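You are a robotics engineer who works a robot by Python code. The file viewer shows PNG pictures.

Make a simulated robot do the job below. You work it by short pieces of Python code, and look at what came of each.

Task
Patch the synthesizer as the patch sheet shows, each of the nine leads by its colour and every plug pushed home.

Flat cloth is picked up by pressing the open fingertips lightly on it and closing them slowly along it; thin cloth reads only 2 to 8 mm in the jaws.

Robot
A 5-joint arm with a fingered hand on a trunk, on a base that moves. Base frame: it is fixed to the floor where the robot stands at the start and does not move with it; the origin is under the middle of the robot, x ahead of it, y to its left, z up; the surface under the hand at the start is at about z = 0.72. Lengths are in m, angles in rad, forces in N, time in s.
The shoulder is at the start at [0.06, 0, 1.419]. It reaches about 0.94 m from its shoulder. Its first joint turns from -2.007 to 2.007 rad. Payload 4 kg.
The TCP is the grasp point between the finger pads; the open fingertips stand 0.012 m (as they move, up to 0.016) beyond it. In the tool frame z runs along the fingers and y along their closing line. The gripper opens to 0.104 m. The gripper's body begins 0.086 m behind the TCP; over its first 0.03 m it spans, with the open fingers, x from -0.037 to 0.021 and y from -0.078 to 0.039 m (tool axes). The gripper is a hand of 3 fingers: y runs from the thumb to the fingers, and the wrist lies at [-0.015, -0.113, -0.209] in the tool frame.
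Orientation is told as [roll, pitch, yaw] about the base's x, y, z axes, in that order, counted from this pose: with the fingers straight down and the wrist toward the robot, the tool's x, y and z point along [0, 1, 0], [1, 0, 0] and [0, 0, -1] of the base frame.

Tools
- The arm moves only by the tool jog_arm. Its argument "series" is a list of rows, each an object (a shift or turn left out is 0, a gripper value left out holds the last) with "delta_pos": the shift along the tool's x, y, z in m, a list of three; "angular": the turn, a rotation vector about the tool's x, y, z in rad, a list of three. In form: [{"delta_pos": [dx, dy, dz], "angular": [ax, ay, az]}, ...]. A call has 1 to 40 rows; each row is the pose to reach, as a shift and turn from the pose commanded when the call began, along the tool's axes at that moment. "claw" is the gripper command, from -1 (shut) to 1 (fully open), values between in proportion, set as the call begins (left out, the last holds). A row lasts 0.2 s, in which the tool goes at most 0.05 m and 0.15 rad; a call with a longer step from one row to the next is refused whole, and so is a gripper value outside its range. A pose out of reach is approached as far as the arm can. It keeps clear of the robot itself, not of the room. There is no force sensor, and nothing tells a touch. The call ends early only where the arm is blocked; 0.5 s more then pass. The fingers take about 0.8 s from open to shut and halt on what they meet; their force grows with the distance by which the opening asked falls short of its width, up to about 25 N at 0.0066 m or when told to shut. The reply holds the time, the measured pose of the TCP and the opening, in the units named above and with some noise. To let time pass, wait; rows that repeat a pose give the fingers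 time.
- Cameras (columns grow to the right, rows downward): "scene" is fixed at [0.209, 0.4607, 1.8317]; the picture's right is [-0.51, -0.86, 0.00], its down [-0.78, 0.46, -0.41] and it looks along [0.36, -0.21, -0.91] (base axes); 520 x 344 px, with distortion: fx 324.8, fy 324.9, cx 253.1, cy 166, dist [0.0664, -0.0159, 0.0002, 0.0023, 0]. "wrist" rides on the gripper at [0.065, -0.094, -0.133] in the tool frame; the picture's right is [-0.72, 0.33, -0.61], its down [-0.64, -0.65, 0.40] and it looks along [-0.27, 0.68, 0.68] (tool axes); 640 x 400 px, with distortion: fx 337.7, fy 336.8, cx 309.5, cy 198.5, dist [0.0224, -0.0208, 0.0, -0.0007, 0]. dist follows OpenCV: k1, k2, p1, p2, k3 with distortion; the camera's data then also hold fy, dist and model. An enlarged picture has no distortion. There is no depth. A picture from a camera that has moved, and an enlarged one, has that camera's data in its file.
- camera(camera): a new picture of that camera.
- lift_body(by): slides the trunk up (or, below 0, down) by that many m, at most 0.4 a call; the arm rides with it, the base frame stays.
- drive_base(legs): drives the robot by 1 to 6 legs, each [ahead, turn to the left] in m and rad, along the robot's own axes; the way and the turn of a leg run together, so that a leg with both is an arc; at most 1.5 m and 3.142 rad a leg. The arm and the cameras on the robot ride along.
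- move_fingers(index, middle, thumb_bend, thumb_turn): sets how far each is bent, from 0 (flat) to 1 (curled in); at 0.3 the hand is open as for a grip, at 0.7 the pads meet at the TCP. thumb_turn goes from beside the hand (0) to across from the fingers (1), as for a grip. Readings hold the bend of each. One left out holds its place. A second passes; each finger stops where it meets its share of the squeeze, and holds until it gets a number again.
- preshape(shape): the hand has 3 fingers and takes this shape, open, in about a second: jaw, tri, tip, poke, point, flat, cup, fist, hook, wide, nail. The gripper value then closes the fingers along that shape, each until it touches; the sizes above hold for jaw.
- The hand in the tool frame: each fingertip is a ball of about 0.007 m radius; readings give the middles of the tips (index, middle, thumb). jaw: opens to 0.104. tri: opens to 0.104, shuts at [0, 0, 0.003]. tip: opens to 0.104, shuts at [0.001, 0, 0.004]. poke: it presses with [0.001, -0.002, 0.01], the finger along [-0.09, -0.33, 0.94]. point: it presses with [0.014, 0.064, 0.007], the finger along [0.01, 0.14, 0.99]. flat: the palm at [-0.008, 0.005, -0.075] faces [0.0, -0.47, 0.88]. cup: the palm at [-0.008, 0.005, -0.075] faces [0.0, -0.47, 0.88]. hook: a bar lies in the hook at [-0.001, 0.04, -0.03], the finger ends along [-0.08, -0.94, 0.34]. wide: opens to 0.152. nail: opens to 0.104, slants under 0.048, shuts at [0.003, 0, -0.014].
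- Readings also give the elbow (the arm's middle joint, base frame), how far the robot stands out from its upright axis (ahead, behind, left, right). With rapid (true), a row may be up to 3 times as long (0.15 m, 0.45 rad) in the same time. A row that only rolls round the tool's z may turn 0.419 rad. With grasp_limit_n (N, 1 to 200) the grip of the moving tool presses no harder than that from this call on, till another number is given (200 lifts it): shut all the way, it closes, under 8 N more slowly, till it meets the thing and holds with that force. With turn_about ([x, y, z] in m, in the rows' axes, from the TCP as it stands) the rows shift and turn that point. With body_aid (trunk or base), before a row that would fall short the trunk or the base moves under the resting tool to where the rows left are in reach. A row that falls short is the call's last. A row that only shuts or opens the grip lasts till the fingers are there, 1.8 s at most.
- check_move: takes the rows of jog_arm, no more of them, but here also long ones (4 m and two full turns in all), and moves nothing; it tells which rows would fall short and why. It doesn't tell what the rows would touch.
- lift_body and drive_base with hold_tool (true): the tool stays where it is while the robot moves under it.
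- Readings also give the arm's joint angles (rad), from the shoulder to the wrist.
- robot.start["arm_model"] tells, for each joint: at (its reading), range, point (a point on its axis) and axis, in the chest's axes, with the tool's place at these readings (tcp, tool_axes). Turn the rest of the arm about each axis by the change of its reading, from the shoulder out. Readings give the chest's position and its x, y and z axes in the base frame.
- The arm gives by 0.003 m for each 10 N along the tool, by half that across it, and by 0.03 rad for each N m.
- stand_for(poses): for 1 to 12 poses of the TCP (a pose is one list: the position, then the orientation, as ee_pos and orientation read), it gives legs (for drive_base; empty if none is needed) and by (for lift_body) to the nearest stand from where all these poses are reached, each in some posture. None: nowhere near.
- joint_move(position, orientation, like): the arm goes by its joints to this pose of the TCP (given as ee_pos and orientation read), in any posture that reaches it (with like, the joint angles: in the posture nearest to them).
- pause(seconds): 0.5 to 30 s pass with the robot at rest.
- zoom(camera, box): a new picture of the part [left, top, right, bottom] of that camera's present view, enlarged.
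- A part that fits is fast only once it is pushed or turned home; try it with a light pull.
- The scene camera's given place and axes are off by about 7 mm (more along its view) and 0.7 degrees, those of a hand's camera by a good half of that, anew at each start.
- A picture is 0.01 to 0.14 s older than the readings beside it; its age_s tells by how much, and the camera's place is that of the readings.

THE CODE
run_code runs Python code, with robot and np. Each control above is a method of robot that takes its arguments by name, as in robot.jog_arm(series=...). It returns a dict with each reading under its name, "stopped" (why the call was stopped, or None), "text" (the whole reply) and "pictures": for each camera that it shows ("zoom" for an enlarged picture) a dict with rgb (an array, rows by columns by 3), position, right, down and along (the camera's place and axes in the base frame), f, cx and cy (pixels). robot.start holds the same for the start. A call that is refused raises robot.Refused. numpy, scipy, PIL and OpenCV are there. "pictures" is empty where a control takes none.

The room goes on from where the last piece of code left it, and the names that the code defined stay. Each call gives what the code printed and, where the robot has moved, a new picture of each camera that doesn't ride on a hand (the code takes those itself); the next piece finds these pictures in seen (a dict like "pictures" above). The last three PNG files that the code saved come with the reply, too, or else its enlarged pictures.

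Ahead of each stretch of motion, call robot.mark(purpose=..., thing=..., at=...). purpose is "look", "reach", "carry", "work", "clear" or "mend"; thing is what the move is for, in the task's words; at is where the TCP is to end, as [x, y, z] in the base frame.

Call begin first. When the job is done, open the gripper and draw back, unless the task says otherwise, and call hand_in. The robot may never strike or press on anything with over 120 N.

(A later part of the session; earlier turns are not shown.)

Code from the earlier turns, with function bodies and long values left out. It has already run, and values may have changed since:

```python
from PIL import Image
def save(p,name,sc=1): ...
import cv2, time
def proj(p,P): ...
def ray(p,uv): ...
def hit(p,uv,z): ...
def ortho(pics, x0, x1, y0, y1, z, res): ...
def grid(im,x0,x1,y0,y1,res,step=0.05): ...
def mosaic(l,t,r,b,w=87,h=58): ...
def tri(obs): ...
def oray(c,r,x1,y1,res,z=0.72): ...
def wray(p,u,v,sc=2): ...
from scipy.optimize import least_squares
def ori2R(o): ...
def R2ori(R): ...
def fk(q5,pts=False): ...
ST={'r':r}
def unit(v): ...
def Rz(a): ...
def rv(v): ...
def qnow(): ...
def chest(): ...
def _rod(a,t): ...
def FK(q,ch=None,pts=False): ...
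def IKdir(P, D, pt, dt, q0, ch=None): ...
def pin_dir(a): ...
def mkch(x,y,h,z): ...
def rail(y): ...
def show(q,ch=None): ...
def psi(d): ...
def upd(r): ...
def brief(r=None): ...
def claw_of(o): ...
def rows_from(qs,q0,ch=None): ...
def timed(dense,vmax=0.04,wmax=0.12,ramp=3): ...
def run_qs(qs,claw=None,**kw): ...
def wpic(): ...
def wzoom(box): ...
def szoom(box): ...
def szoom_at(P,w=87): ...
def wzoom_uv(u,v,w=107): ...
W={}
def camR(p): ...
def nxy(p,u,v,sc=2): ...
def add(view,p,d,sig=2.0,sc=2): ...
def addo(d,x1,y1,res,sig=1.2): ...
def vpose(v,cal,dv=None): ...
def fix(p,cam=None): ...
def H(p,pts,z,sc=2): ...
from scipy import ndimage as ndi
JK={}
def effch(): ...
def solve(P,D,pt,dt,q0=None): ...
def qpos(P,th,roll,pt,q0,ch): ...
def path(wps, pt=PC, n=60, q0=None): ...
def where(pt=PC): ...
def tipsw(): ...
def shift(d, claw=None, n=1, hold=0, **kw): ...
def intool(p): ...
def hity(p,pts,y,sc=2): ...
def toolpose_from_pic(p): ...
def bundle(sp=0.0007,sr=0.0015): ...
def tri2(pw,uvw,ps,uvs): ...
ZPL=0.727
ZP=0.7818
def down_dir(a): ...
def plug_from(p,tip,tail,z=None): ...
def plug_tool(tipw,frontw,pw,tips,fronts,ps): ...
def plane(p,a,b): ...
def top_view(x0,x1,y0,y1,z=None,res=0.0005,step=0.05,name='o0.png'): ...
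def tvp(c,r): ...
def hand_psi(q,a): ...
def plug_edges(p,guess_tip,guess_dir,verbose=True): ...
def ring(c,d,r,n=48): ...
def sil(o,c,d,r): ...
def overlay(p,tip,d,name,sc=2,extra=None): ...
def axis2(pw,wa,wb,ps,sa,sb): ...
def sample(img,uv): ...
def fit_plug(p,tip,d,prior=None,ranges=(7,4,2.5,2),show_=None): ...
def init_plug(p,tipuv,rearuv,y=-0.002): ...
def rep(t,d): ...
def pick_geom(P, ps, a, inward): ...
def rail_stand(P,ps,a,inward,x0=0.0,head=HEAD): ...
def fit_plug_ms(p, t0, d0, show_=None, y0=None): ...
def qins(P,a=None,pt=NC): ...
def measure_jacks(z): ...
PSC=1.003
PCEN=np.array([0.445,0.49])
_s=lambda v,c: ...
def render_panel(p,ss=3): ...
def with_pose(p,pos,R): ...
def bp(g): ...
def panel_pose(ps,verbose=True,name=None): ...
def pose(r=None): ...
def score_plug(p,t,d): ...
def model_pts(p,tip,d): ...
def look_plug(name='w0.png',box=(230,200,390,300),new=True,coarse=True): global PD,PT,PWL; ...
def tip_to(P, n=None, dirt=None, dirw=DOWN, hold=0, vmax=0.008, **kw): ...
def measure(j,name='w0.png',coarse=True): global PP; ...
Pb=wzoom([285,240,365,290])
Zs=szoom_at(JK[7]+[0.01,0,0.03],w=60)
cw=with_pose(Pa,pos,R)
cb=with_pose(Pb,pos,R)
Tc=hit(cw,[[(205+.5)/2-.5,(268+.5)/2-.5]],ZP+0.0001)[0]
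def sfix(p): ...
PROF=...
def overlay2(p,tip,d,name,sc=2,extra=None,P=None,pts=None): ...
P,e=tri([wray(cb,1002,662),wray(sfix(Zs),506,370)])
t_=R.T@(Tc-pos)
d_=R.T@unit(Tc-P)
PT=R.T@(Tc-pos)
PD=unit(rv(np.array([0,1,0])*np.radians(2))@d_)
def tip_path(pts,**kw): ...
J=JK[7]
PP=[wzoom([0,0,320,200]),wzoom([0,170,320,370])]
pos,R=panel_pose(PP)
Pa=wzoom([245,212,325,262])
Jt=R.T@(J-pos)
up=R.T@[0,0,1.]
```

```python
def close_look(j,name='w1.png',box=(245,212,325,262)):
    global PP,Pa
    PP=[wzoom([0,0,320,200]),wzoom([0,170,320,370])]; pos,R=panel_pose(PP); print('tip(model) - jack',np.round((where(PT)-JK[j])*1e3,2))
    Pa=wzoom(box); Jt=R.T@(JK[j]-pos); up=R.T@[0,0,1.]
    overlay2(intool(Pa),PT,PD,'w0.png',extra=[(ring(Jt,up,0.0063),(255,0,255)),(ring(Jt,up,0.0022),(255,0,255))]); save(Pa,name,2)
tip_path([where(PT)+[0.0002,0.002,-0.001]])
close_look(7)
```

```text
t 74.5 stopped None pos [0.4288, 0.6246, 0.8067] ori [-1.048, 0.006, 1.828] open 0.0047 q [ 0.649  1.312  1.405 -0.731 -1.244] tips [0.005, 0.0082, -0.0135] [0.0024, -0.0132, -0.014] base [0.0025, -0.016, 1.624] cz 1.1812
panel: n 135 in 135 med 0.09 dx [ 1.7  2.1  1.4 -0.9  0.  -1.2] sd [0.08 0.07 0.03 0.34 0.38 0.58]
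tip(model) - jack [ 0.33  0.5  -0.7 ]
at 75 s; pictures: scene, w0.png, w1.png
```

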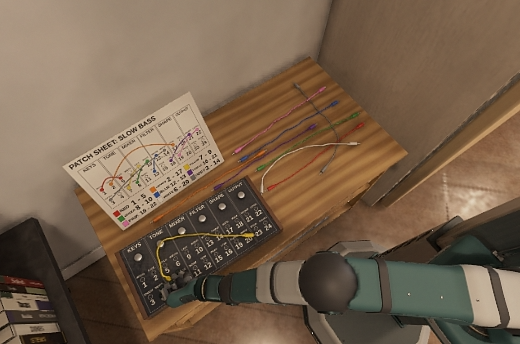

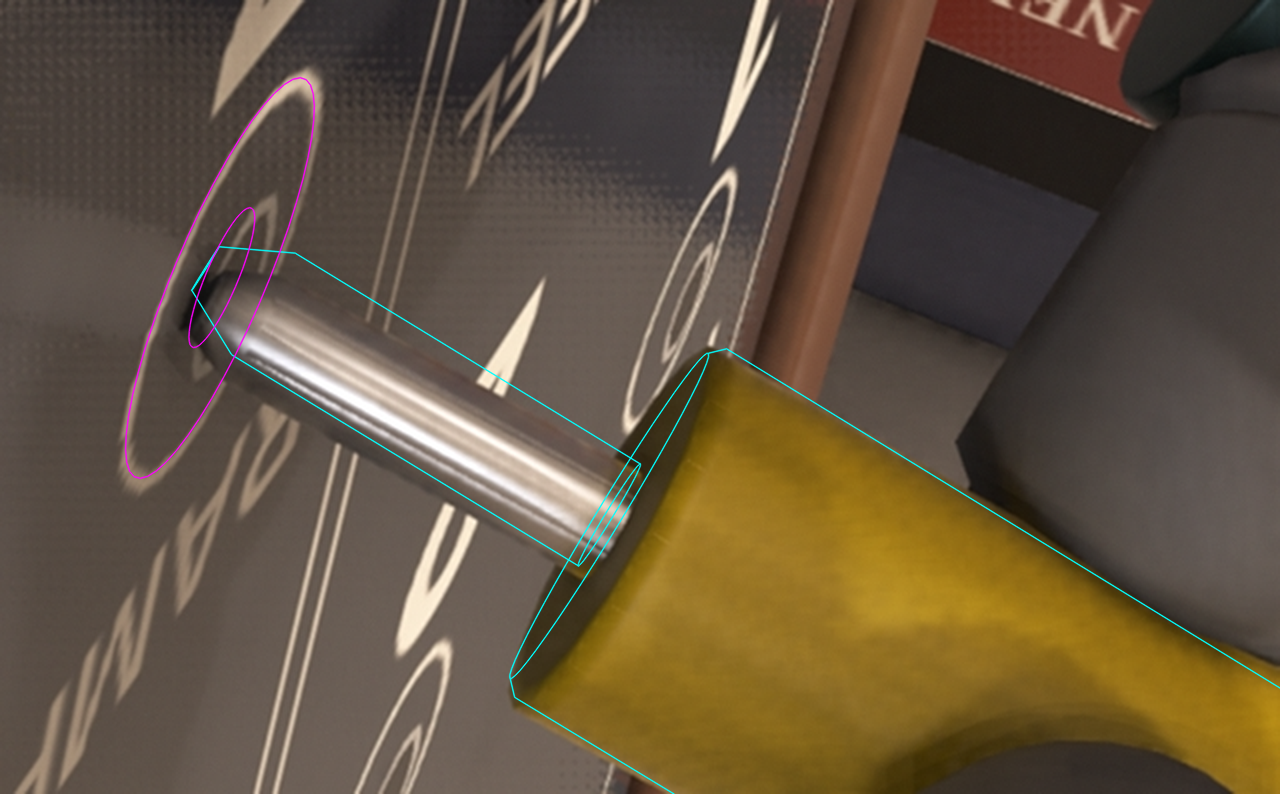

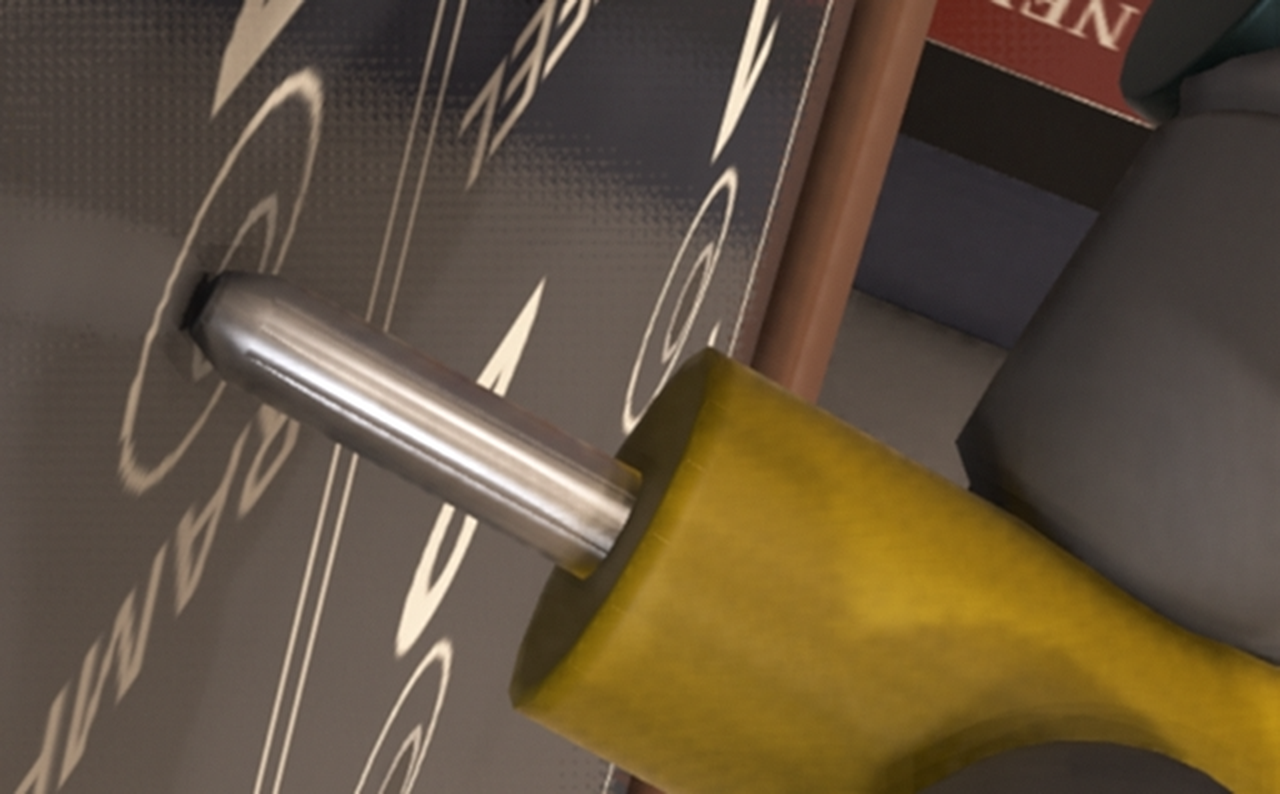

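```python
def outline(p,tip,d,P):
    o=p['position']; X=[];T=[];kind=[]
    def frame(s):
        c=tip-s*d; w=o-c; wn=unit(w-(w@d)*d); return c,wn,np.cross(d,wn),w@d,np.linalg.norm(w-(w@d)*d)
    def sides(s0,s1,r0,r1,n,k):
        for f in np.linspace(0,1,n):
            s=s0+(s1-s0)*f; r_=r0+(r1-r0)*f; c,wn,sd,wd,L=frame(s); sl=(r1-r0)/(s1-s0); ca=np.clip((r_-sl*wd)/L,-1,1); sa=np.sqrt(1-ca*ca)
            for sg in (1,-1):
                e=ca*wn+sg*sa*sd; X.append(c+r_*e); T.append(-d+sl*e); kind.append(k)
    def arc(s,r_,near,angs,k):
        c,wn,sd,wd,L=frame(s); w2=wn*(1 if near else -1)
        for a in np.radians(angs):
            X.append(c+r_*(np.cos(a)*w2+np.sin(a)*sd)); T.append(-np.sin(a)*w2+np.cos(a)*sd); kind.append(k)
    sides(0.0150,0.0385,P['rb'],P['rb'],24,0); sides(0.003,0.012,P['rp'],P['rp'],10,1)
    face=frame(P['lp'])[3]>0; an=[25,30,35,40,45,50,55,60,65,70]; an=an+[-a for a in an]
    arc(P['lp'],P['rf'],not face,an,2)
    arc(P['lp'],P['rf'],True,[-50,-43,-36,-29,-22,22,29,36,43,50],3)
    arc(P['le'],P['rr'],frame(P['le'])[3]>0,[-72,-66,-60,-54,-48,48,54,60,66,72],4)
    arc(0,P['r0'],frame(0)[3]<=0,[-40,-20,0,20,40],5)
    sides(0.0006,0.0015,P['r0']+P['sl']*0.0006,P['r0']+P['sl']*0.0015,3,5)
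    sides(0.042,0.0485,P['r1'],P['r2'],7,6)
    arc(P['lr'],P['r3'],frame(P['lr'])[3]>0,[-66,-60,-54,54,60,66],7)
    X=np.array(X);T=np.array(T); uv=proj(p,X); tt=proj(p,X+1e-5*T)-uv; tt/=np.linalg.norm(tt,axis=1,keepdims=True)+1e-12
    return uv,np.stack([-tt[:,1],tt[:,0]],1),np.array(kind),frame(P['lp'])[3]/frame(P['lp'])[4]
PRO=dict(rb=0.00598,rp=0.00175,lp=0.014,rf=0.0057,le=0.040,rr=0.0051,r0=0.0008,sl=0.5,r1=0.0039,r2=0.0031,lr=0.050,r3=0.0028)
def feat(p):
    if '_f' not in p:
        lin=(p['rgb']/255.0); p['_f']=ndi.gaussian_filter(np.sqrt(lin+0.01),(0.7,0.7,0))
    return p['_f']
def find_edges(p,uv,nn,Rg):
    F=feat(p); ts=np.arange(-Rg,Rg+.01,0.125); S=uv[:,None]+ts[None,:,None]*nn[:,None]; tg=np.stack([nn[:,1],-nn[:,0]],1)[:,None]
    g=sum(sample(F,S+nn[:,None]*0.9+k*tg)-sample(F,S-nn[:,None]*0.9+k*tg) for k in (-1.5,0,1.5))/3; g=np.linalg.norm(g,axis=-1)
    k=(g*np.exp(-0.5*(ts/(Rg*1.2))**2)).argmax(1); i=np.arange(len(k))
    for _ in range(8):
        k=np.where((k<len(ts)-1)&(g[i,np.minimum(k+1,len(ts)-1)]>g[i,k]),k+1,np.where((k>0)&(g[i,np.maximum(k-1,0)]>g[i,k]),k-1,k))
    h,w=F.shape[:2]; ins=(uv[:,0]>3)&(uv[:,0]<w-4)&(uv[:,1]>3)&(uv[:,1]<h-4)
    return uv+ts[k][:,None]*nn,np.clip((g[i,k]-0.008)/0.05,0,1)*((k>0)&(k<len(ts)-1))*ins
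def fit2(p,tip,d,P=None,free=(),prior=None,ranges=(6,4,2.5,2),use=None):
    P=dict(P or PRO)
    for Rg in ranges:
        uv,nn,kind,tau=outline(p,tip,d,P); tgt,w=find_edges(p,uv,nn,Rg)
        w=w*np.where(kind==3,tau>0.035,1)*np.array([1,0.6,1,0.7,1,0.8,0.4,0.8])[kind]
        if use is not None: w=w*use(uv,kind)
        u1=unit(np.cross(d,[0,1,0.01]));u2=np.cross(d,u1)
        def mk(x): return tip+x[:3],unit(d+x[3]*u1+x[4]*u2),{**P,**{k:P[k]+x[5+i] for i,k in enumerate(free)}}
        def f(x):
            tt,dd,PP_=mk(x); r=((outline(p,tt,dd,PP_)[0]-tgt)*nn).sum(1)*w/0.35
            return np.r_[r,prior(tt,dd) if prior else [],x[5:]/0.001]
        s=least_squares(f,np.zeros(5+len(free)),x_scale=[1e-4]*3+[3e-3]*2+[1e-4]*len(free),loss='cauchy',f_scale=1.5,max_nfev=12)
        tip,d,P=mk(s.x)
    r=((outline(p,tip,d,P)[0]-tgt)*nn).sum(1); good=(np.abs(r)<0.8)&(w>0.1)
    return tip,d,P,dict(n=[int(good[kind==k].sum()) for k in range(8)],score=float((w*np.exp(-0.5*(r/0.5)**2)).sum()),pts=[(u,g) for u,g,ww in zip(tgt,good,w) if ww>0.1],tau=np.degrees(tau))
def draw2(p,tip,d,P,info,name,extra=None,sc=2):
    im=np.array(Image.fromarray(p['rgb']).resize((p['rgb'].shape[1]*sc,p['rgb'].shape[0]*sc),Image.LANCZOS))
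    for X,col in (extra or []):
        cv2.polylines(im,[np.round(((proj(p,X)+.5)*sc-.5)*16).astype(np.int32)],False,col,1,cv2.LINE_AA,4)
    if tip is not None:
        for u in outline(p,tip,d,P)[0]: cv2.circle(im,tuple(np.round((u+.5)*sc-.5).astype(int)),1,(0,255,255),-1)
    for u,gd in (info or {}).get('pts',[]):
        if gd: cv2.circle(im,tuple(np.round((u+.5)*sc-.5).astype(int)),2,(0,255,0),-1)
    Image.fromarray(im).save(name)
pos,R=pose(); P5=wzoom([240,212,368,292]); p5=intool(P5); Zs=szoom_at(JK[7]+[0.01,0,0.03],w=60); save(Zs,'z1.png',2)
Tc=hit(with_pose(Pa,pos,R),[[(200+.5)/2-.5,(305+.5)/2-.5]],ZP)[0]; print('contact',np.round((Tc-JK[7])*1e3,2))
t0=R.T@(Tc-pos); res=[]
t1,d1,g=fit_plug_ms(intool(wzoom([230,200,390,300])),t0,pin_dir(77)); print(rep(t1,d1))
c=t1-0.025*d1; side=unit(np.cross(c-p5['position'],d1))
for ang in np.radians([-8,-4,0,4,8]):
    d2=rv(side*ang)@d1; t,dd,P_,info=fit2(p5,c+0.025*d2,d2,free=('rf','rr','r0','r1','r2','lr','rp')); res.append((info['score'],t,dd,P_,info))
    print(rep(t,dd),'tau %.1f score %.1f'%(info['tau'],info['score']),info['n'],np.round((pos+R@t-JK[7])*1e3,2),{k:round(v*1e3,2) for k,v in P_.items() if k!='sl'})
_,t,dd,P_,info=max(res,key=lambda o:o[0]); draw2(p5,t,dd,P_,info,'w0.png')
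print('relief top in scene px',(proj(sfix(Zs),pos+R@(t-0.05*dd))+.5)*2-.5)
```

```text
contact [-0.03 -1.57  0.  ]
tip [ 0.0316 -0.002  -0.0019] a 75.0 yaw -1.4
tip [0.0303 0.0009 0.0022] a 66.3 yaw 4.2 tau -4.5 score 54.7 [19, 18, 20, 0, 0, 11, 13, 6] [ 4.81  4.54 -1.93] {'rb': 5.98, 'rp': np.float64(1.78), 'lp': 14.0, 'rf': np.float64(4.24), 'le': 40.0, 'rr': np.float64(8.41), 'r0': np.float64(0.9), 'r1': np.float64(3.88), 'r2': np.float64(3.02), 'lr': np.float64(49.86), 'r3': 2.8}
tip [ 0.0314 -0.0023 -0.0023] a 77.5 yaw -3.4 tau 9.2 score 62.3 [21, 16, 19, 9, 4, 5, 13, 6] [ 1.34  0.36 -0.53] {'rb': 5.98, 'rp': np.float64(1.75), 'lp': 14.0, 'rf': np.float64(6.03), 'le': 40.0, 'rr': np.float64(6.08), 'r0': np.float64(0.95), 'r1': np.float64(4.02), 'r2': np.float64(3.26), 'lr': np.float64(50.75), 'r3': 2.8}
tip [ 0.0314 -0.0031 -0.0035] a 79.6 yaw -4.9 tau 11.7 score 63.1 [22, 17, 18, 9, 5, 10, 13, 6] [ 0.55 -0.64  0.05] {'rb': 5.98, 'rp': np.float64(1.73), 'lp': 14.0, 'rf': np.float64(6.4), 'le': 40.0, 'rr': np.float64(5.9), 'r0': np.float64(1.08), 'r1': np.float64(4.04), 'r2': np.float64(3.29), 'lr': np.float64(50.91), 'r3': 2.8}
tip [ 0.0313 -0.0022 -0.0022] a 77.5 yaw -3.5 tau 9.0 score 59.8 [22, 16, 18, 9, 1, 5, 13, 6] [ 1.47  0.5  -0.56] {'rb': 5.98, 'rp': np.float64(1.75), 'lp': 14.0, 'rf': np.float64(6.01), 'le': 40.0, 'rr': np.float64(5.16), 'r0': np.float64(0.95), 'r1': np.float64(4.03), 'r2': np.float64(3.27), 'lr': np.float64(50.82), 'r3': 2.8}
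tip [ 0.0313 -0.0021 -0.0021] a 77.5 yaw -3.5 tau 9.1 score 56.8 [22, 16, 19, 9, 0, 5, 13, 2] [ 1.57  0.61 -0.58] {'rb': 5.98, 'rp': np.float64(1.75), 'lp': 14.0, 'rf': np.float64(6.03), 'le': 40.0, 'rr': np.float64(5.18), 'r0': np.float64(0.96), 'r1': np.float64(4.02), 'r2': np.float64(3.28), 'lr': np.float64(49.68), 'r3': 2.8}
relief top in scene px [[425.70462511 363.07201807]]
at 75 s; pictures: z1.png, w0.png
```

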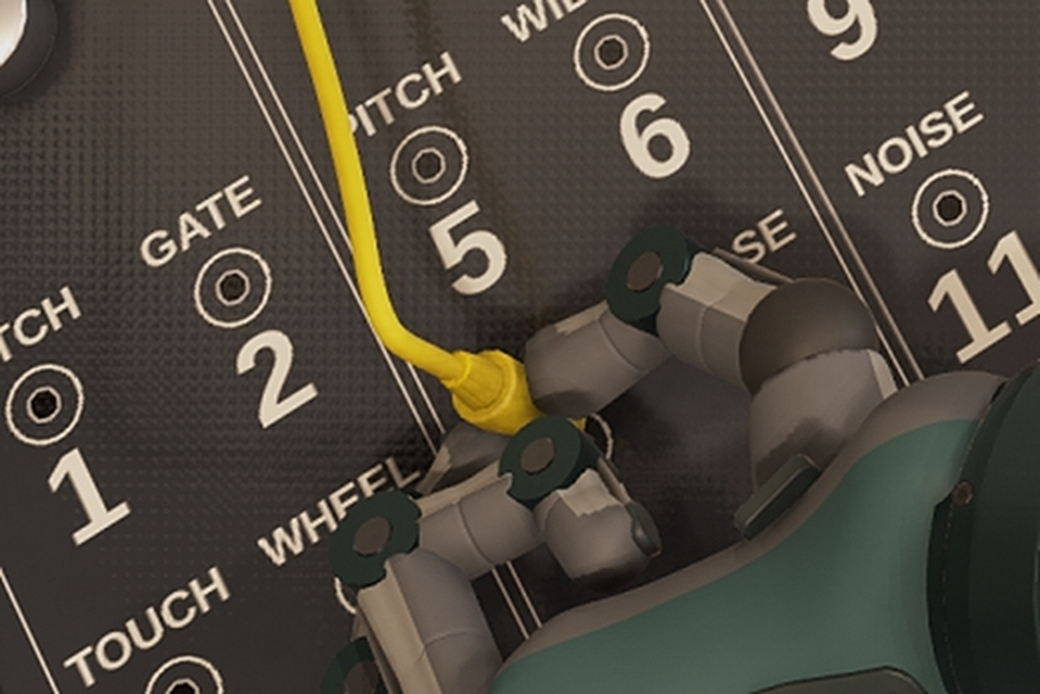

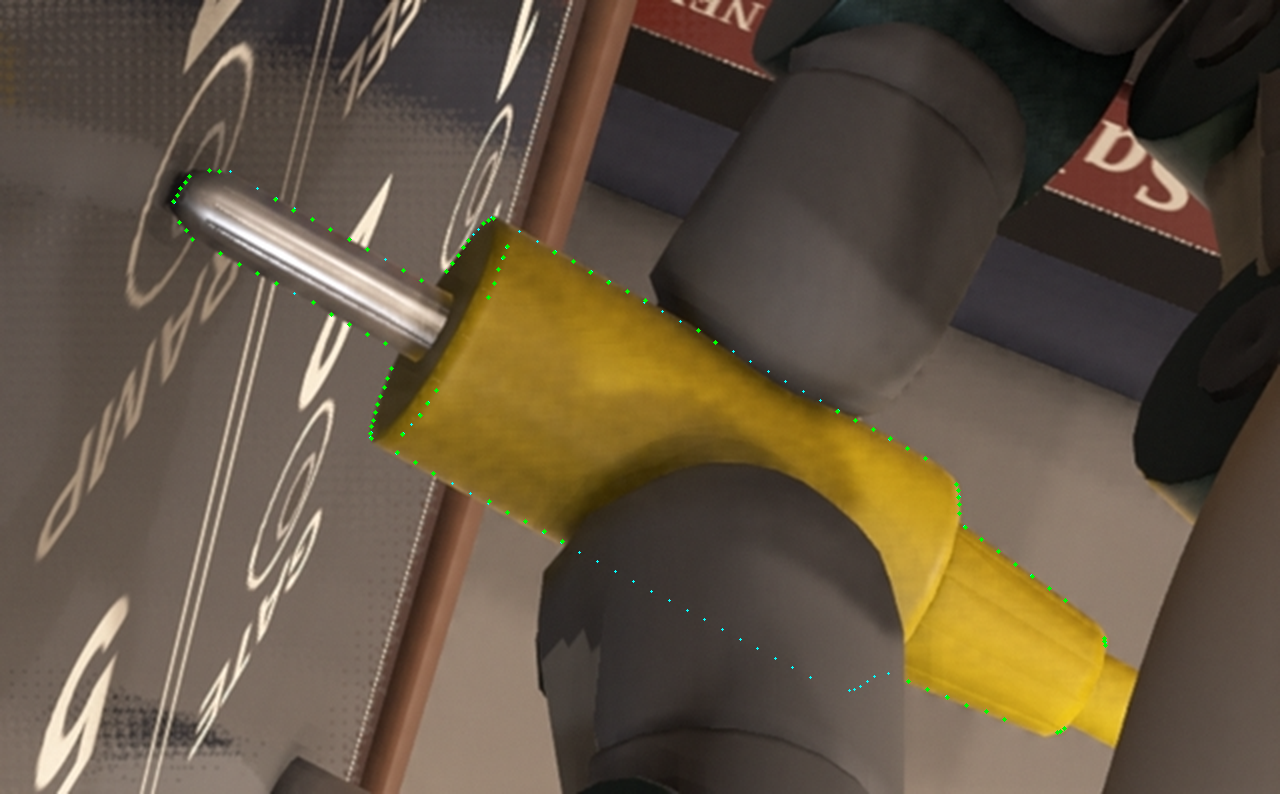

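```python
sz=sfix(Zs); up=np.array([0,0,1.]); ex=[(ring(JK[n],up,0.0063),(255,0,255)) for n in (1,2,3,4,5,6,7,8,11)]
for f_ in ST['r']['fingertips']: ex.append((ring(pos+R@np.array(f_),unit(sz['position']-pos),0.007),(0,255,0)))
tw=pos+R@t; dw=R@dd
overlay2(sz,tw,dw,'z1.png',extra=ex)
ex=[(ring(np.array(f_),unit(p5['position']-np.array(f_)),0.007),(0,255,0)) for f_ in ST['r']['fingertips']]
overlay2(p5,t,dd,'w0.png',extra=ex)
print(P5['f'],P5['cx'],P5['cy'],P5['rgb'].shape,Pa['f'],PP[0]['f'],Zs['f'])
```

```text
1674.9 347.0 -67.4 (397, 640, 3) 2678.6 667.1 2846.2
at 75 s; pictures: z1.png, w0.png
```

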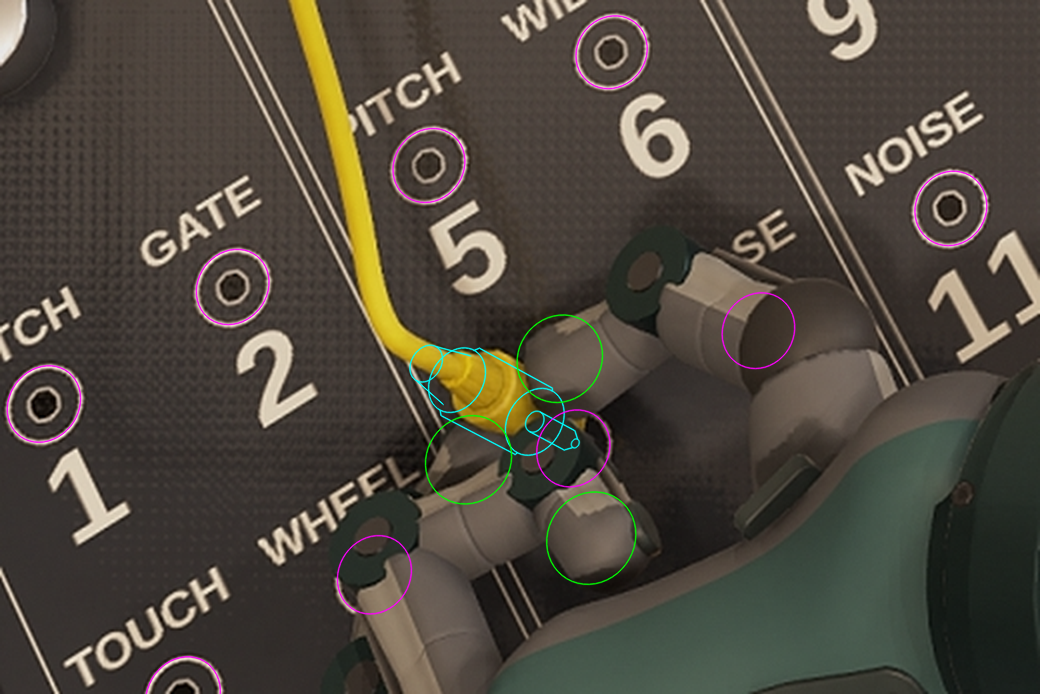

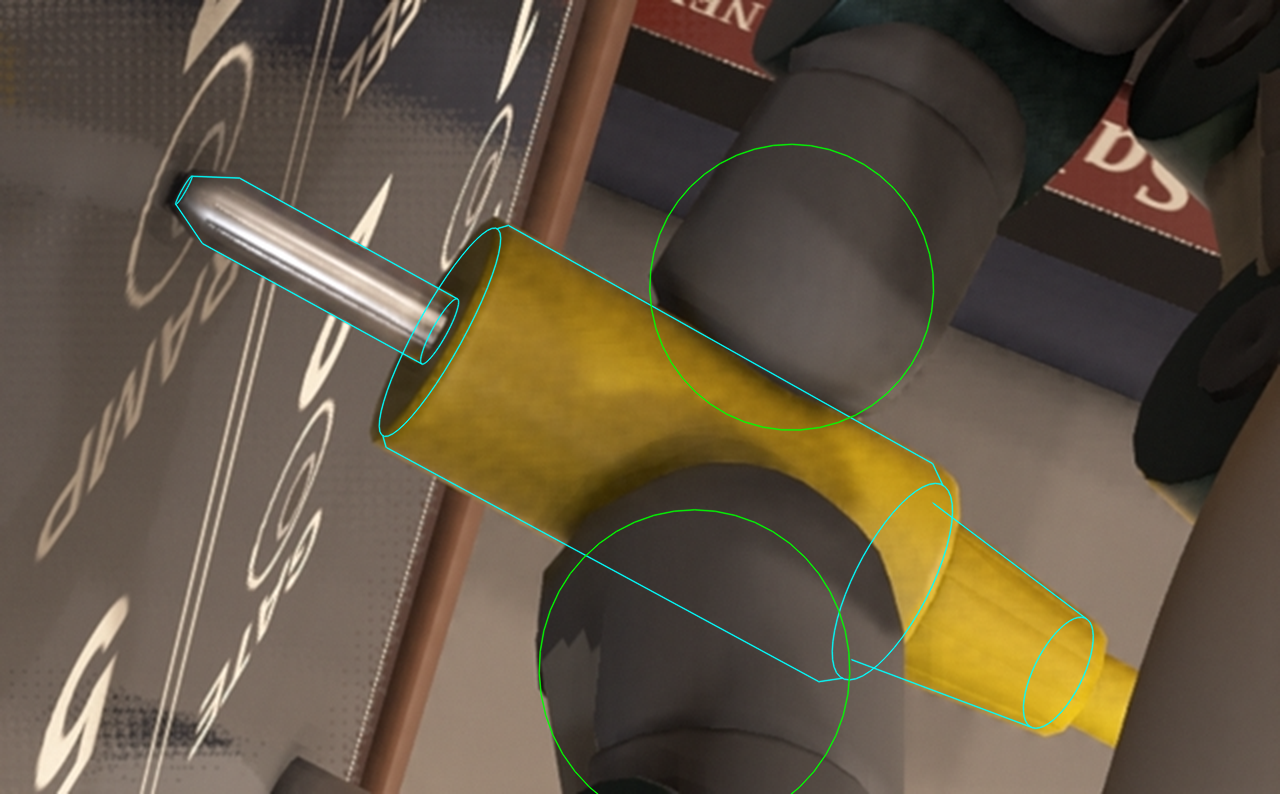

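```python
_ol=outline
def outline(p,tip,d,P):
    o=p['position']; X=[];T=[];kind=[]
    def frame(s):
        c=tip-s*d; w=o-c; wd=w@d; wp=w-wd*d; L=np.linalg.norm(wp); wn=wp/L; return c,wn,np.cross(d,wn),wd,L
    def sides(s0,s1,r0,r1,n,k):
        f=np.linspace(0,1,n)[:,None]; s=s0+(s1-s0)*f; r_=r0+(r1-r0)*f; c0,wn,sd,wd,L=frame(0); sl=(r1-r0)/(s1-s0); ca=np.clip((r_-sl*(wd+s))/L,-1,1); sa=np.sqrt(1-ca*ca)
        for sg in (1,-1):
            e=ca*wn+sg*sa*sd; X.append(tip-s*d+r_*e); T.append(-d+sl*e); kind.extend([k]*n)
    def arc(s,r_,near,angs,k):
        c,wn,sd,wd,L=frame(s); w2=wn*(1 if near else -1); a=np.radians(angs)[:,None]
        X.append(c+r_*(np.cos(a)*w2+np.sin(a)*sd)); T.append(-np.sin(a)*w2+np.cos(a)*sd); kind.extend([k]*len(a))
    sides(0.0150,0.0385,P['rb'],P['rb'],24,0); sides(0.003,0.012,P['rp'],P['rp'],10,1)
    face=frame(P['lp'])[3]>0; an=[25,30,35,40,45,50,55,60,65,70]; an=an+[-a for a in an]
    arc(P['lp'],P['rf'],not face,an,2)
    arc(P['ln'],P['rf'],True,[-50,-43,-36,-29,-22,22,29,36,43,50],3)
    arc(P['le'],P['rr'],frame(P['le'])[3]>0,[-72,-66,-60,-54,-48,48,54,60,66,72],4)
    arc(0,P['r0'],frame(0)[3]<=0,[-40,-20,0,20,40],5)
    sides(0.0006,0.0013,P['r0']+P['sl']*0.0006,P['r0']+P['sl']*0.0013,3,5)
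    sides(0.042,0.0485,P['r1'],P['r2'],7,6)
    arc(P['lr'],P['r3'],frame(P['lr'])[3]>0,[-66,-60,-54,54,60,66],7)
    X=np.concatenate(X);T=np.concatenate(T); uv=proj(p,X); tt=proj(p,X+1e-5*T)-uv; tt/=np.linalg.norm(tt,axis=1,keepdims=True)+1e-12
    return uv,np.stack([-tt[:,1],tt[:,0]],1),np.array(kind),frame(P['lp'])[3]/frame(P['lp'])[4]
PRO['ln']=0.0143
def prior(t,d):
    a=(proj(sz,pos+R@(t-0.0497*d))[0]+.5)*2-.5; b=(proj(sz,pos+R@(t-0.0395*d))[0]+.5)*2-.5
    return np.r_[(a-[463,368])/1.0,(b-[490,391])/1.0]
Ptop=R.T@(tri([wray(with_pose(P5,pos,R),1070,677),wray(sz,463,368)])[0]-pos)
for dz in (-0.002,0,0.002):
    t1=t0+dz*unit(t0-p5['position']); d1=unit(t1-Ptop)
    t,dd,P_,info=fit2(p5,t1,d1,free=('lp','ln','le','r0','r1','r2','lr','rp','rb'),prior=prior,ranges=(6,6,4,3,2,2))
    print(rep(t,dd),'tau %.1f score %.1f'%(info['tau'],info['score']),info['n'],np.round((pos+R@t-JK[7])*1e3,2),{k:round(float(v)*1e3,2) for k,v in P_.items() if k!='sl'},np.round(prior(t,dd),1))
draw2(p5,t,dd,P_,info,'w0.png')
overlay2(sz,pos+R@t,R@dd,'z1.png')
```

```text
tip [ 0.0327 -0.0052 -0.0063] a 77.0 yaw -3.1 tau 8.3 score 62.0 [22, 16, 19, 8, 5, 11, 14, 0] [-1.93 -3.48  0.31] {'rb': 5.78, 'rp': 1.69, 'lp': 13.73, 'rf': 5.7, 'le': 39.45, 'rr': 5.1, 'r0': 0.81, 'r1': 3.75, 'r2': 2.97, 'lr': 50.0, 'r3': 2.8, 'ln': 14.5} [-0.6  1.7  0.6 -5. ]
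tip [ 0.0327 -0.0052 -0.0064] a 77.0 yaw -3.1 tau 8.5 score 63.3 [22, 16, 19, 10, 5, 11, 14, 0] [-1.96 -3.52  0.33] {'rb': 5.77, 'rp': 1.69, 'lp': 13.72, 'rf': 5.7, 'le': 39.44, 'rr': 5.1, 'r0': 0.81, 'r1': 3.75, 'r2': 2.97, 'lr': 50.0, 'r3': 2.8, 'ln': 13.87} [-0.7  1.7  0.6 -5. ]
tip [ 0.0327 -0.0052 -0.0064] a 77.0 yaw -3.1 tau 8.5 score 63.2 [22, 16, 19, 10, 5, 11, 14, 0] [-1.97 -3.52  0.33] {'rb': 5.77, 'rp': 1.69, 'lp': 13.72, 'rf': 5.7, 'le': 39.44, 'rr': 5.1, 'r0': 0.81, 'r1': 3.75, 'r2': 2.97, 'lr': 50.0, 'r3': 2.8, 'ln': 13.86} [-0.7  1.6  0.6 -5. ]
at 75 s; pictures: w0.png, z1.png
```

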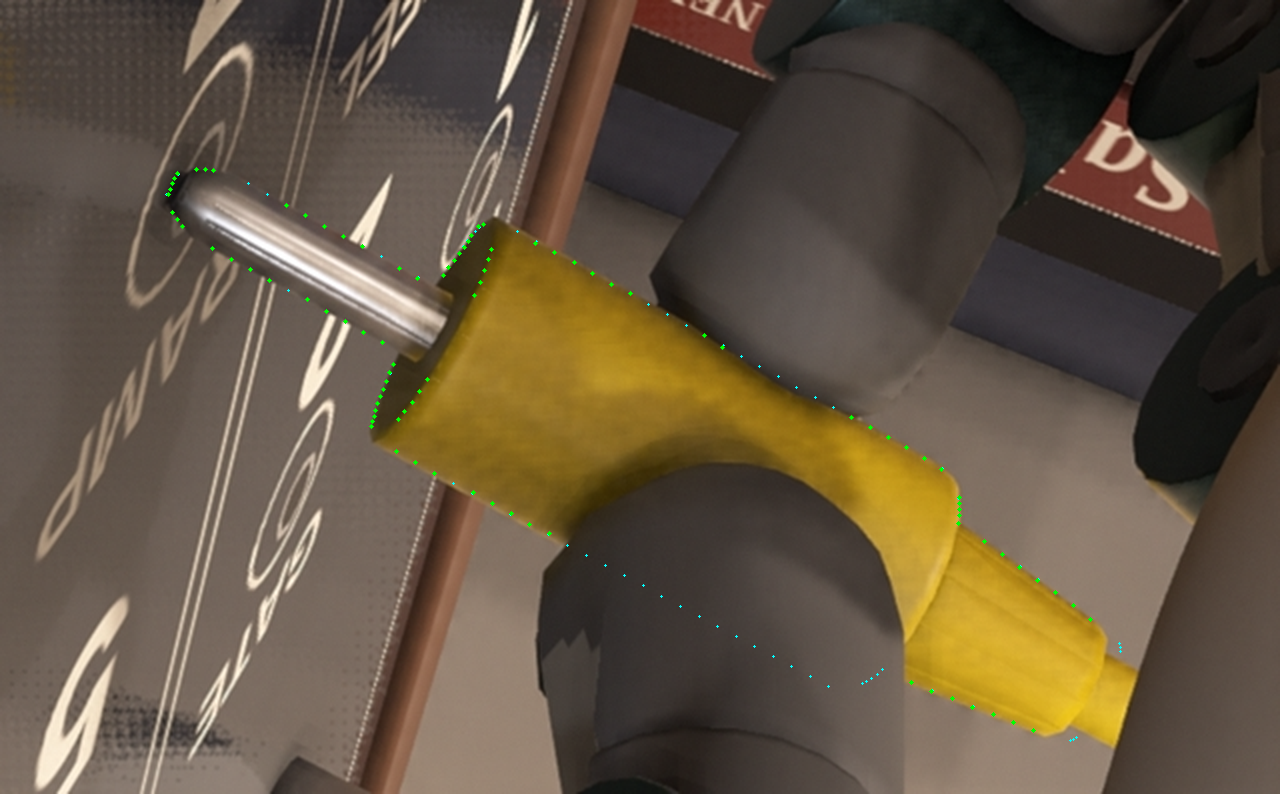

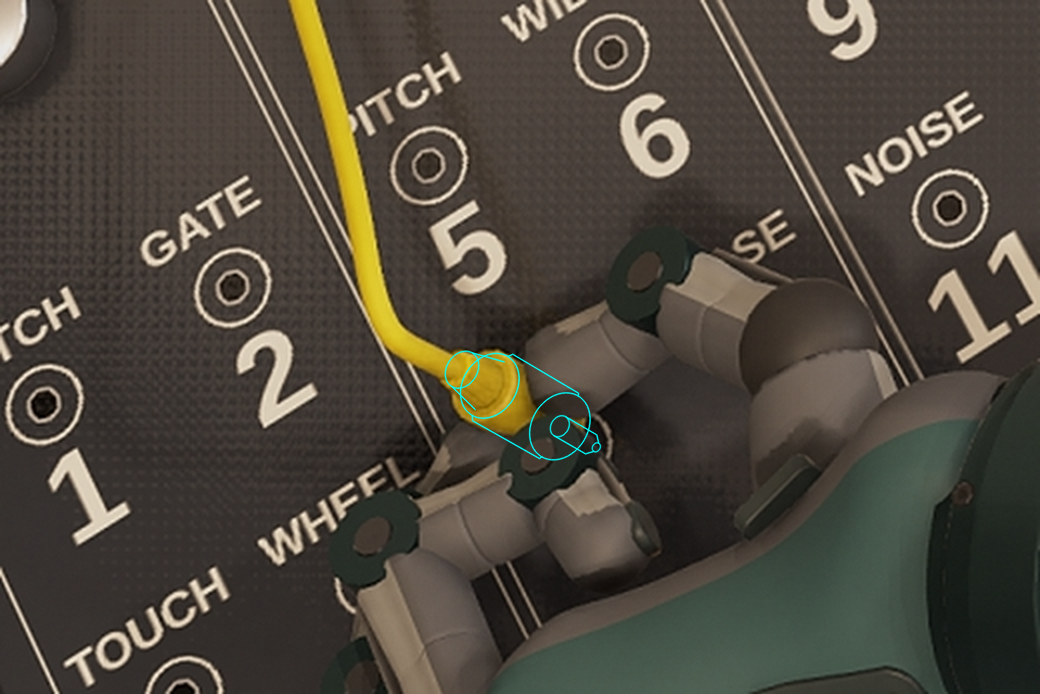

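```python
P0_=dict(P_); P0_.update(lp=0.014,le=0.040,lr=0.0495,ln=0.0141,rf=0.0056)
for dz in (0.001,0.003):
    t1=t+dz*unit(t-p5['position'])
    t2,d2,P2,info=fit2(p5,t1,dd,P=P0_,free=('ln','r0','r1','r2','lr','rp','rb'),ranges=(6,6,4,3,2,2))
    print(rep(t2,d2),'tau %.1f score %.1f'%(info['tau'],info['score']),info['n'],np.round((pos+R@t2-JK[7])*1e3,2),{k:round(float(v)*1e3,2) for k,v in P2.items() if k!='sl'},np.round(prior(t2,d2),1))
draw2(p5,t2,d2,P2,info,'w0.png')
Zs2=sfix(szoom_at(JK[7]+[0.008,0.003,0.035],w=24)); PROF.update(rb=P2['rb'],rr=0.005,lr=P2['lr'],r1=0.004)
overlay2(Zs2,pos+R@t2,R@d2,'z1.png')
# the same fit on the earlier close-ups of plugs at known places on the desk
for key,tipuv,rearuv in [('c',(271,403),(690,525)),('j',(293,378),(707,513))]:
    p=fix(W[key],'W'); T=H(W[key],[tipuv,rearuv],ZPL); t3,d3,P3,info=fit2(p,T[0],unit(T[0]-T[1]),P=P2,free=('rb','lr','r1','r2'))
    print(np.round(t3,4),np.round(d3,3),info['n'],{k:round(float(v)*1e3,2) for k,v in P3.items() if k in('rb','lr','r1','r2')})
```

```text
tip [ 0.0326 -0.0046 -0.0054] a 77.5 yaw -3.5 tau 9.2 score 65.2 [22, 19, 18, 10, 5, 6, 13, 6] [-1.27 -2.66 -0.05] {'rb': 5.82, 'rp': 1.7, 'lp': 14.0, 'rf': 5.6, 'le': 40.0, 'rr': 5.1, 'r0': 0.75, 'r1': 3.83, 'r2': 3.09, 'lr': 49.86, 'r3': 2.8, 'ln': 14.11} [-9.3  0.5 -7.4 -6.1]
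tip [ 0.0326 -0.0046 -0.0054] a 77.5 yaw -3.4 tau 9.1 score 65.3 [22, 19, 18, 10, 5, 6, 13, 6] [-1.26 -2.65 -0.06] {'rb': 5.82, 'rp': 1.7, 'lp': 14.0, 'rf': 5.6, 'le': 40.0, 'rr': 5.1, 'r0': 0.75, 'r1': 3.83, 'r2': 3.09, 'lr': 49.85, 'r3': 2.8, 'ln': 14.12} [-9.1  0.5 -7.2 -6.1]
[0.5715 0.2162 0.7278] [ 0.199  0.979 -0.037] [48, 19, 16, 0, 9, 8, 10, 4] {'rb': 5.9, 'r1': 3.8, 'r2': 3.02, 'lr': 49.47}
[0.5691 0.2071 0.7287] [ 0.221  0.975 -0.037] [46, 18, 18, 0, 9, 10, 9, 3] {'rb': 5.97, 'r1': 3.82, 'r2': 3.1, 'lr': 49.63}
at 75 s; pictures: w0.png, z1.png
```

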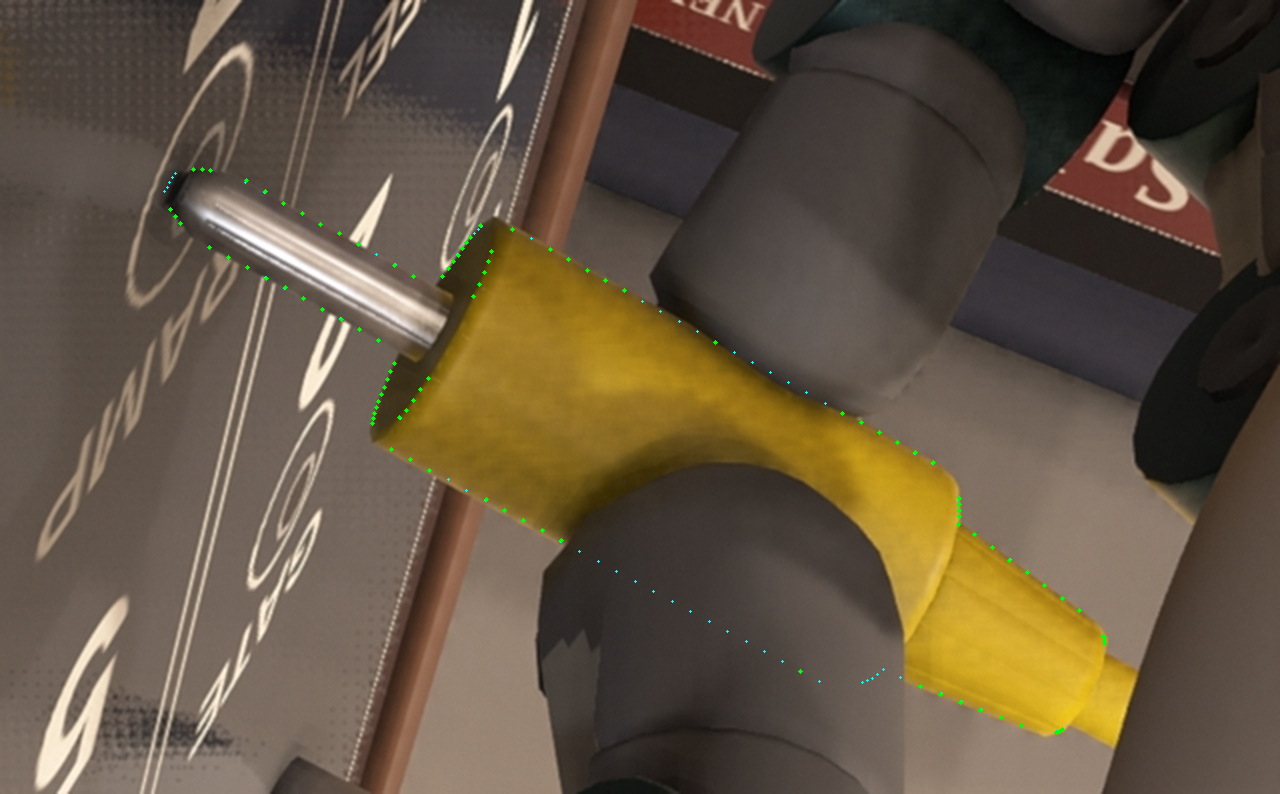

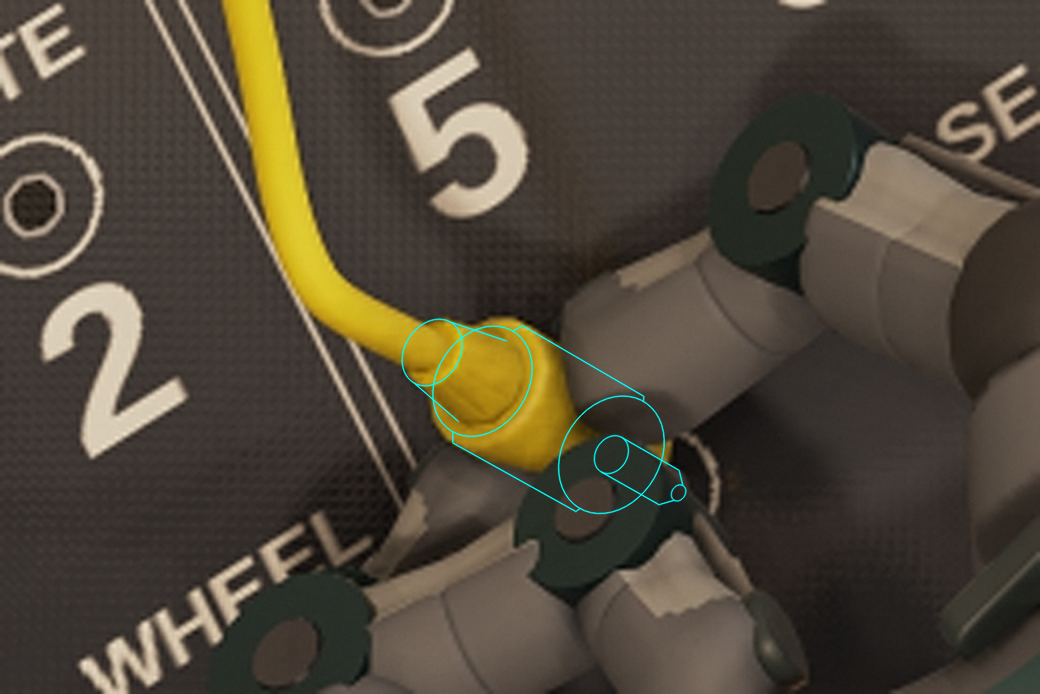

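```python
PRO.update({k:float(v) for k,v in P2.items()}); PRO['rb']=0.00587; PT,PD=t2,d2
BOX=(240,212,368,292)
def coarse_plug(p,t0,d0,span=14,offs=3):
    F=ndi.gaussian_filter(feat(p),(1.0,1.0,0))
    c=t0-0.030*d0; view=unit(c-p['position']); best=[]
    for ang in np.radians(np.arange(-span,span+.1,1.0)):
        d1=rv(view*ang)@d0; uv,nn,kind,_=outline(p,c+0.030*d1,d1,PRO); m=(kind<=1)|(kind==6)
        dv=proj(p,c+0.001*np.cross(view,d1))[0]-proj(p,c)[0]; o=np.arange(-offs,offs+.01,0.2)
        S=uv[m][None]+o[:,None,None]*dv; g=np.linalg.norm(sample(F,S+nn[m]*2)-sample(F,S-nn[m]*2),axis=-1); sc=np.minimum(g,0.10).sum(1)
        best.append((sc.max(),ang,o[sc.argmax()]))
    _,ang,off=max(best); d1=rv(view*ang)@d0; c1=c+0.001*off*np.cross(view,d1); res=[]
    for sl in np.arange(-0.007,0.0071,0.0003):
        uv,nn,kind,_=outline(p,c1+(0.030+sl)*d1,d1,PRO); m=np.isin(kind,(2,4,5,7))
        g=np.linalg.norm(sample(F,uv[m]+nn[m]*3)-sample(F,uv[m]-nn[m]*3),axis=-1); res.append((np.minimum(g,0.12).sum(),sl))
    return c1+(0.030+max(res)[1])*d1,d1
def look_plug(name='w0.png',new=True,coarse=True,box=None,extra=None,angs=(-8,-4,0,4,8),span=14):
    global PT,PD,PWL,PINFO
    if new: PWL=wzoom(box or BOX)
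    p=intool(PWL); t,d=coarse_plug(p,PT,PD,span) if coarse else (PT,PD)
    c=t-0.028*d; view=unit(c-p['position']); side=unit(np.cross(view,d)); out=[]
    for ang in np.radians(angs):
        d1=rv(side*ang)@d; o=fit2(p,c+0.028*d1,d1,free=('rb',),ranges=(8,5,3)); out.append(o)
    out.sort(key=lambda o:-o[3]['score'])
    PT,PD,P_,PINFO=fit2(p,out[0][0],out[0][1],P=out[0][2],free=('rb','rp','r1','r2'),ranges=(2.5,2))
    print(rep(PT,PD),'tau %.1f rb %.2f'%(PINFO['tau'],P_['rb']*1e3),PINFO['n'],'alts',[(round(o[3]['score']),round(float(o[3]['tau']),1),round(float((o[0]-PT)@view*1e3),1)) for o in out])
    PINFO['P']=P_
    if name: draw2(p,PT,PD,P_,PINFO,name,extra)
def measure(j,name='w0.png',**kw):
    global PP
    PP=[wzoom([0,0,320,200]),wzoom([0,170,320,370])]; pos,R=panel_pose(PP); J=R.T@(JK[j]-pos); up=R.T@np.array([0,0,1.])
    look_plug(name=name,extra=[(ring(J,up,0.0063),(255,0,255))],**kw)
    e=where(PT)-JK[j]; ax=R@PD
    print('tip - jack',np.round(e*1e3,2),'axis',np.round(ax,3),'tilt %.1f'%np.degrees(np.arccos(-ax[2]))); return e
T=where(PT)
tip_path([T+[0,0,0.005],T+[0.0003,0.0006,0.0035]])
t0=time.time(); e=measure(7); print(time.time()-t0)
```

```text
t 75.1 stopped None pos [0.43, 0.6248, 0.8092] ori [-1.047, 0.007, 1.827] open 0.0046 q [ 0.649  1.306  1.407 -0.726 -1.243] tips [0.0049, 0.008, -0.0137] [0.0034, -0.0118, -0.0146] base [0.0025, -0.0159, 1.624] cz 1.181
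panel: n 156 in 156 med 0.09 dx [ 2.4  2.   1.  -2.  -1.6 -1.5] sd [0.07 0.06 0.02 0.33 0.34 0.5 ]
tip [ 0.0329 -0.0036 -0.0046] a 75.7 yaw -1.2 tau 6.0 rb 5.82 [21, 17, 16, 10, 5, 2, 14, 5] alts [(59, 6.3, -0.1), (59, 6.3, -0.1), (59, 6.3, -0.1), (59, 6.3, -0.1), (47, 10.2, -3.4)]
tip - jack [-0.86 -0.46  2.  ] axis [-0.254 -0.097 -0.962] tilt 15.8
13.093235969543457
at 75 s; pictures: scene, w0.png
```

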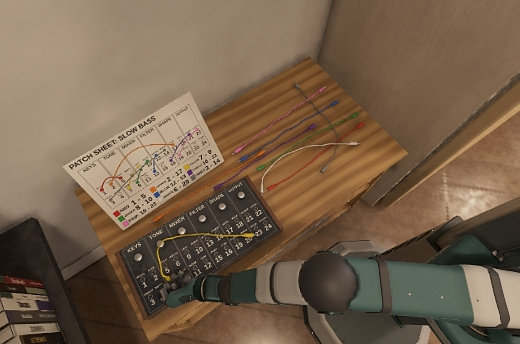

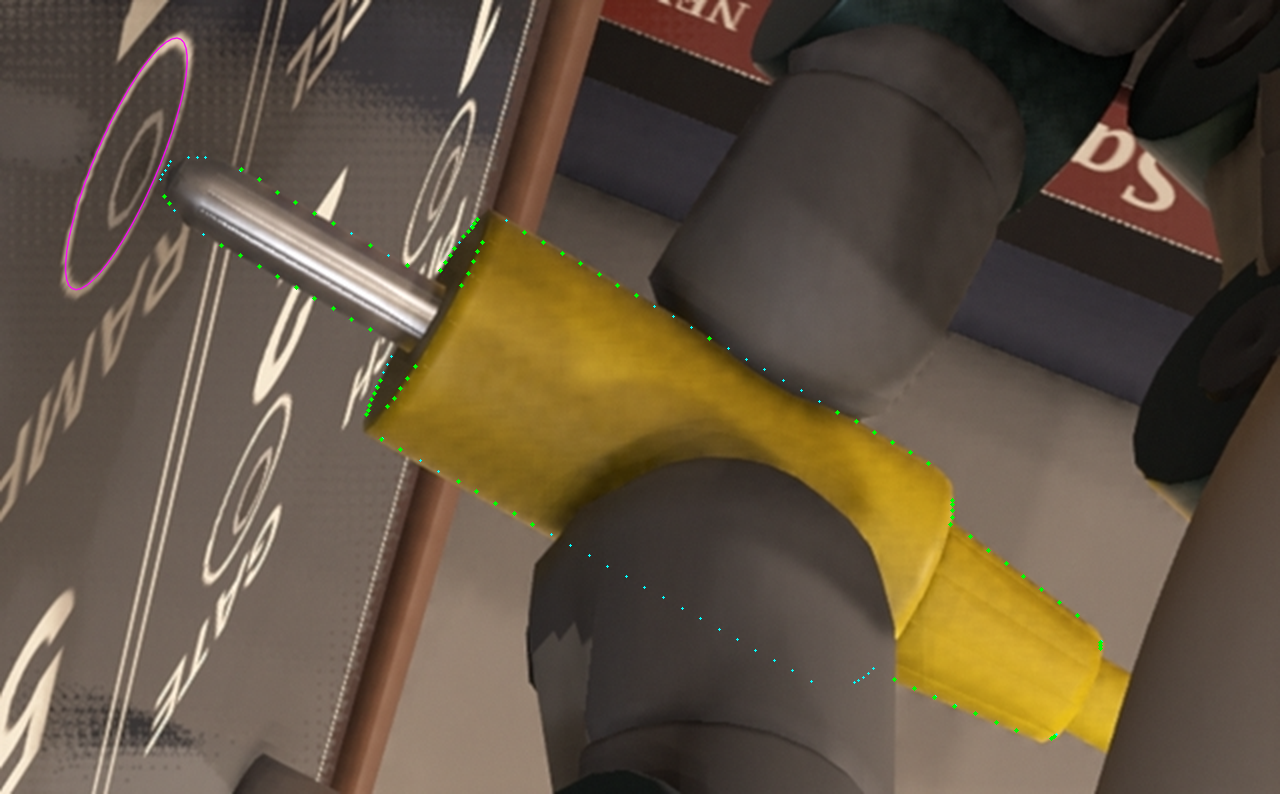

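```python
J=JK[7]
tip_path([J+[0.0002,0,0.0005],J+[0.0002,0,-0.003]])
e=measure(7,angs=(-4,0,4))
```

```text
t 75.8 stopped None pos [0.4313, 0.6268, 0.8036] ori [-1.048, 0.009, 1.827] open 0.0046 q [ 0.649  1.323  1.386 -0.723 -1.244] tips [0.0045, 0.0081, -0.013] [0.0022, -0.0132, -0.0146] base [0.0025, -0.016, 1.624] cz 1.1812
panel: n 121 in 121 med 0.09 dx [ 2.5  2.3  1.3  0.1 -0.4 -2. ] sd [0.09 0.08 0.03 0.36 0.4  0.59]
tip [ 0.0328 -0.0046 -0.0056] a 77.8 yaw -3.2 tau 9.1 rb 5.83 [23, 15, 19, 10, 5, 2, 13, 6] alts [(61, 9.1, -0.0), (61, 9.1, -0.0), (61, 9.1, 0.0)]
tip - jack [-0.06 -0.01 -1.99] axis [-0.279 -0.138 -0.95 ] tilt 18.1
at 76 s; pictures: scene, w0.png
```

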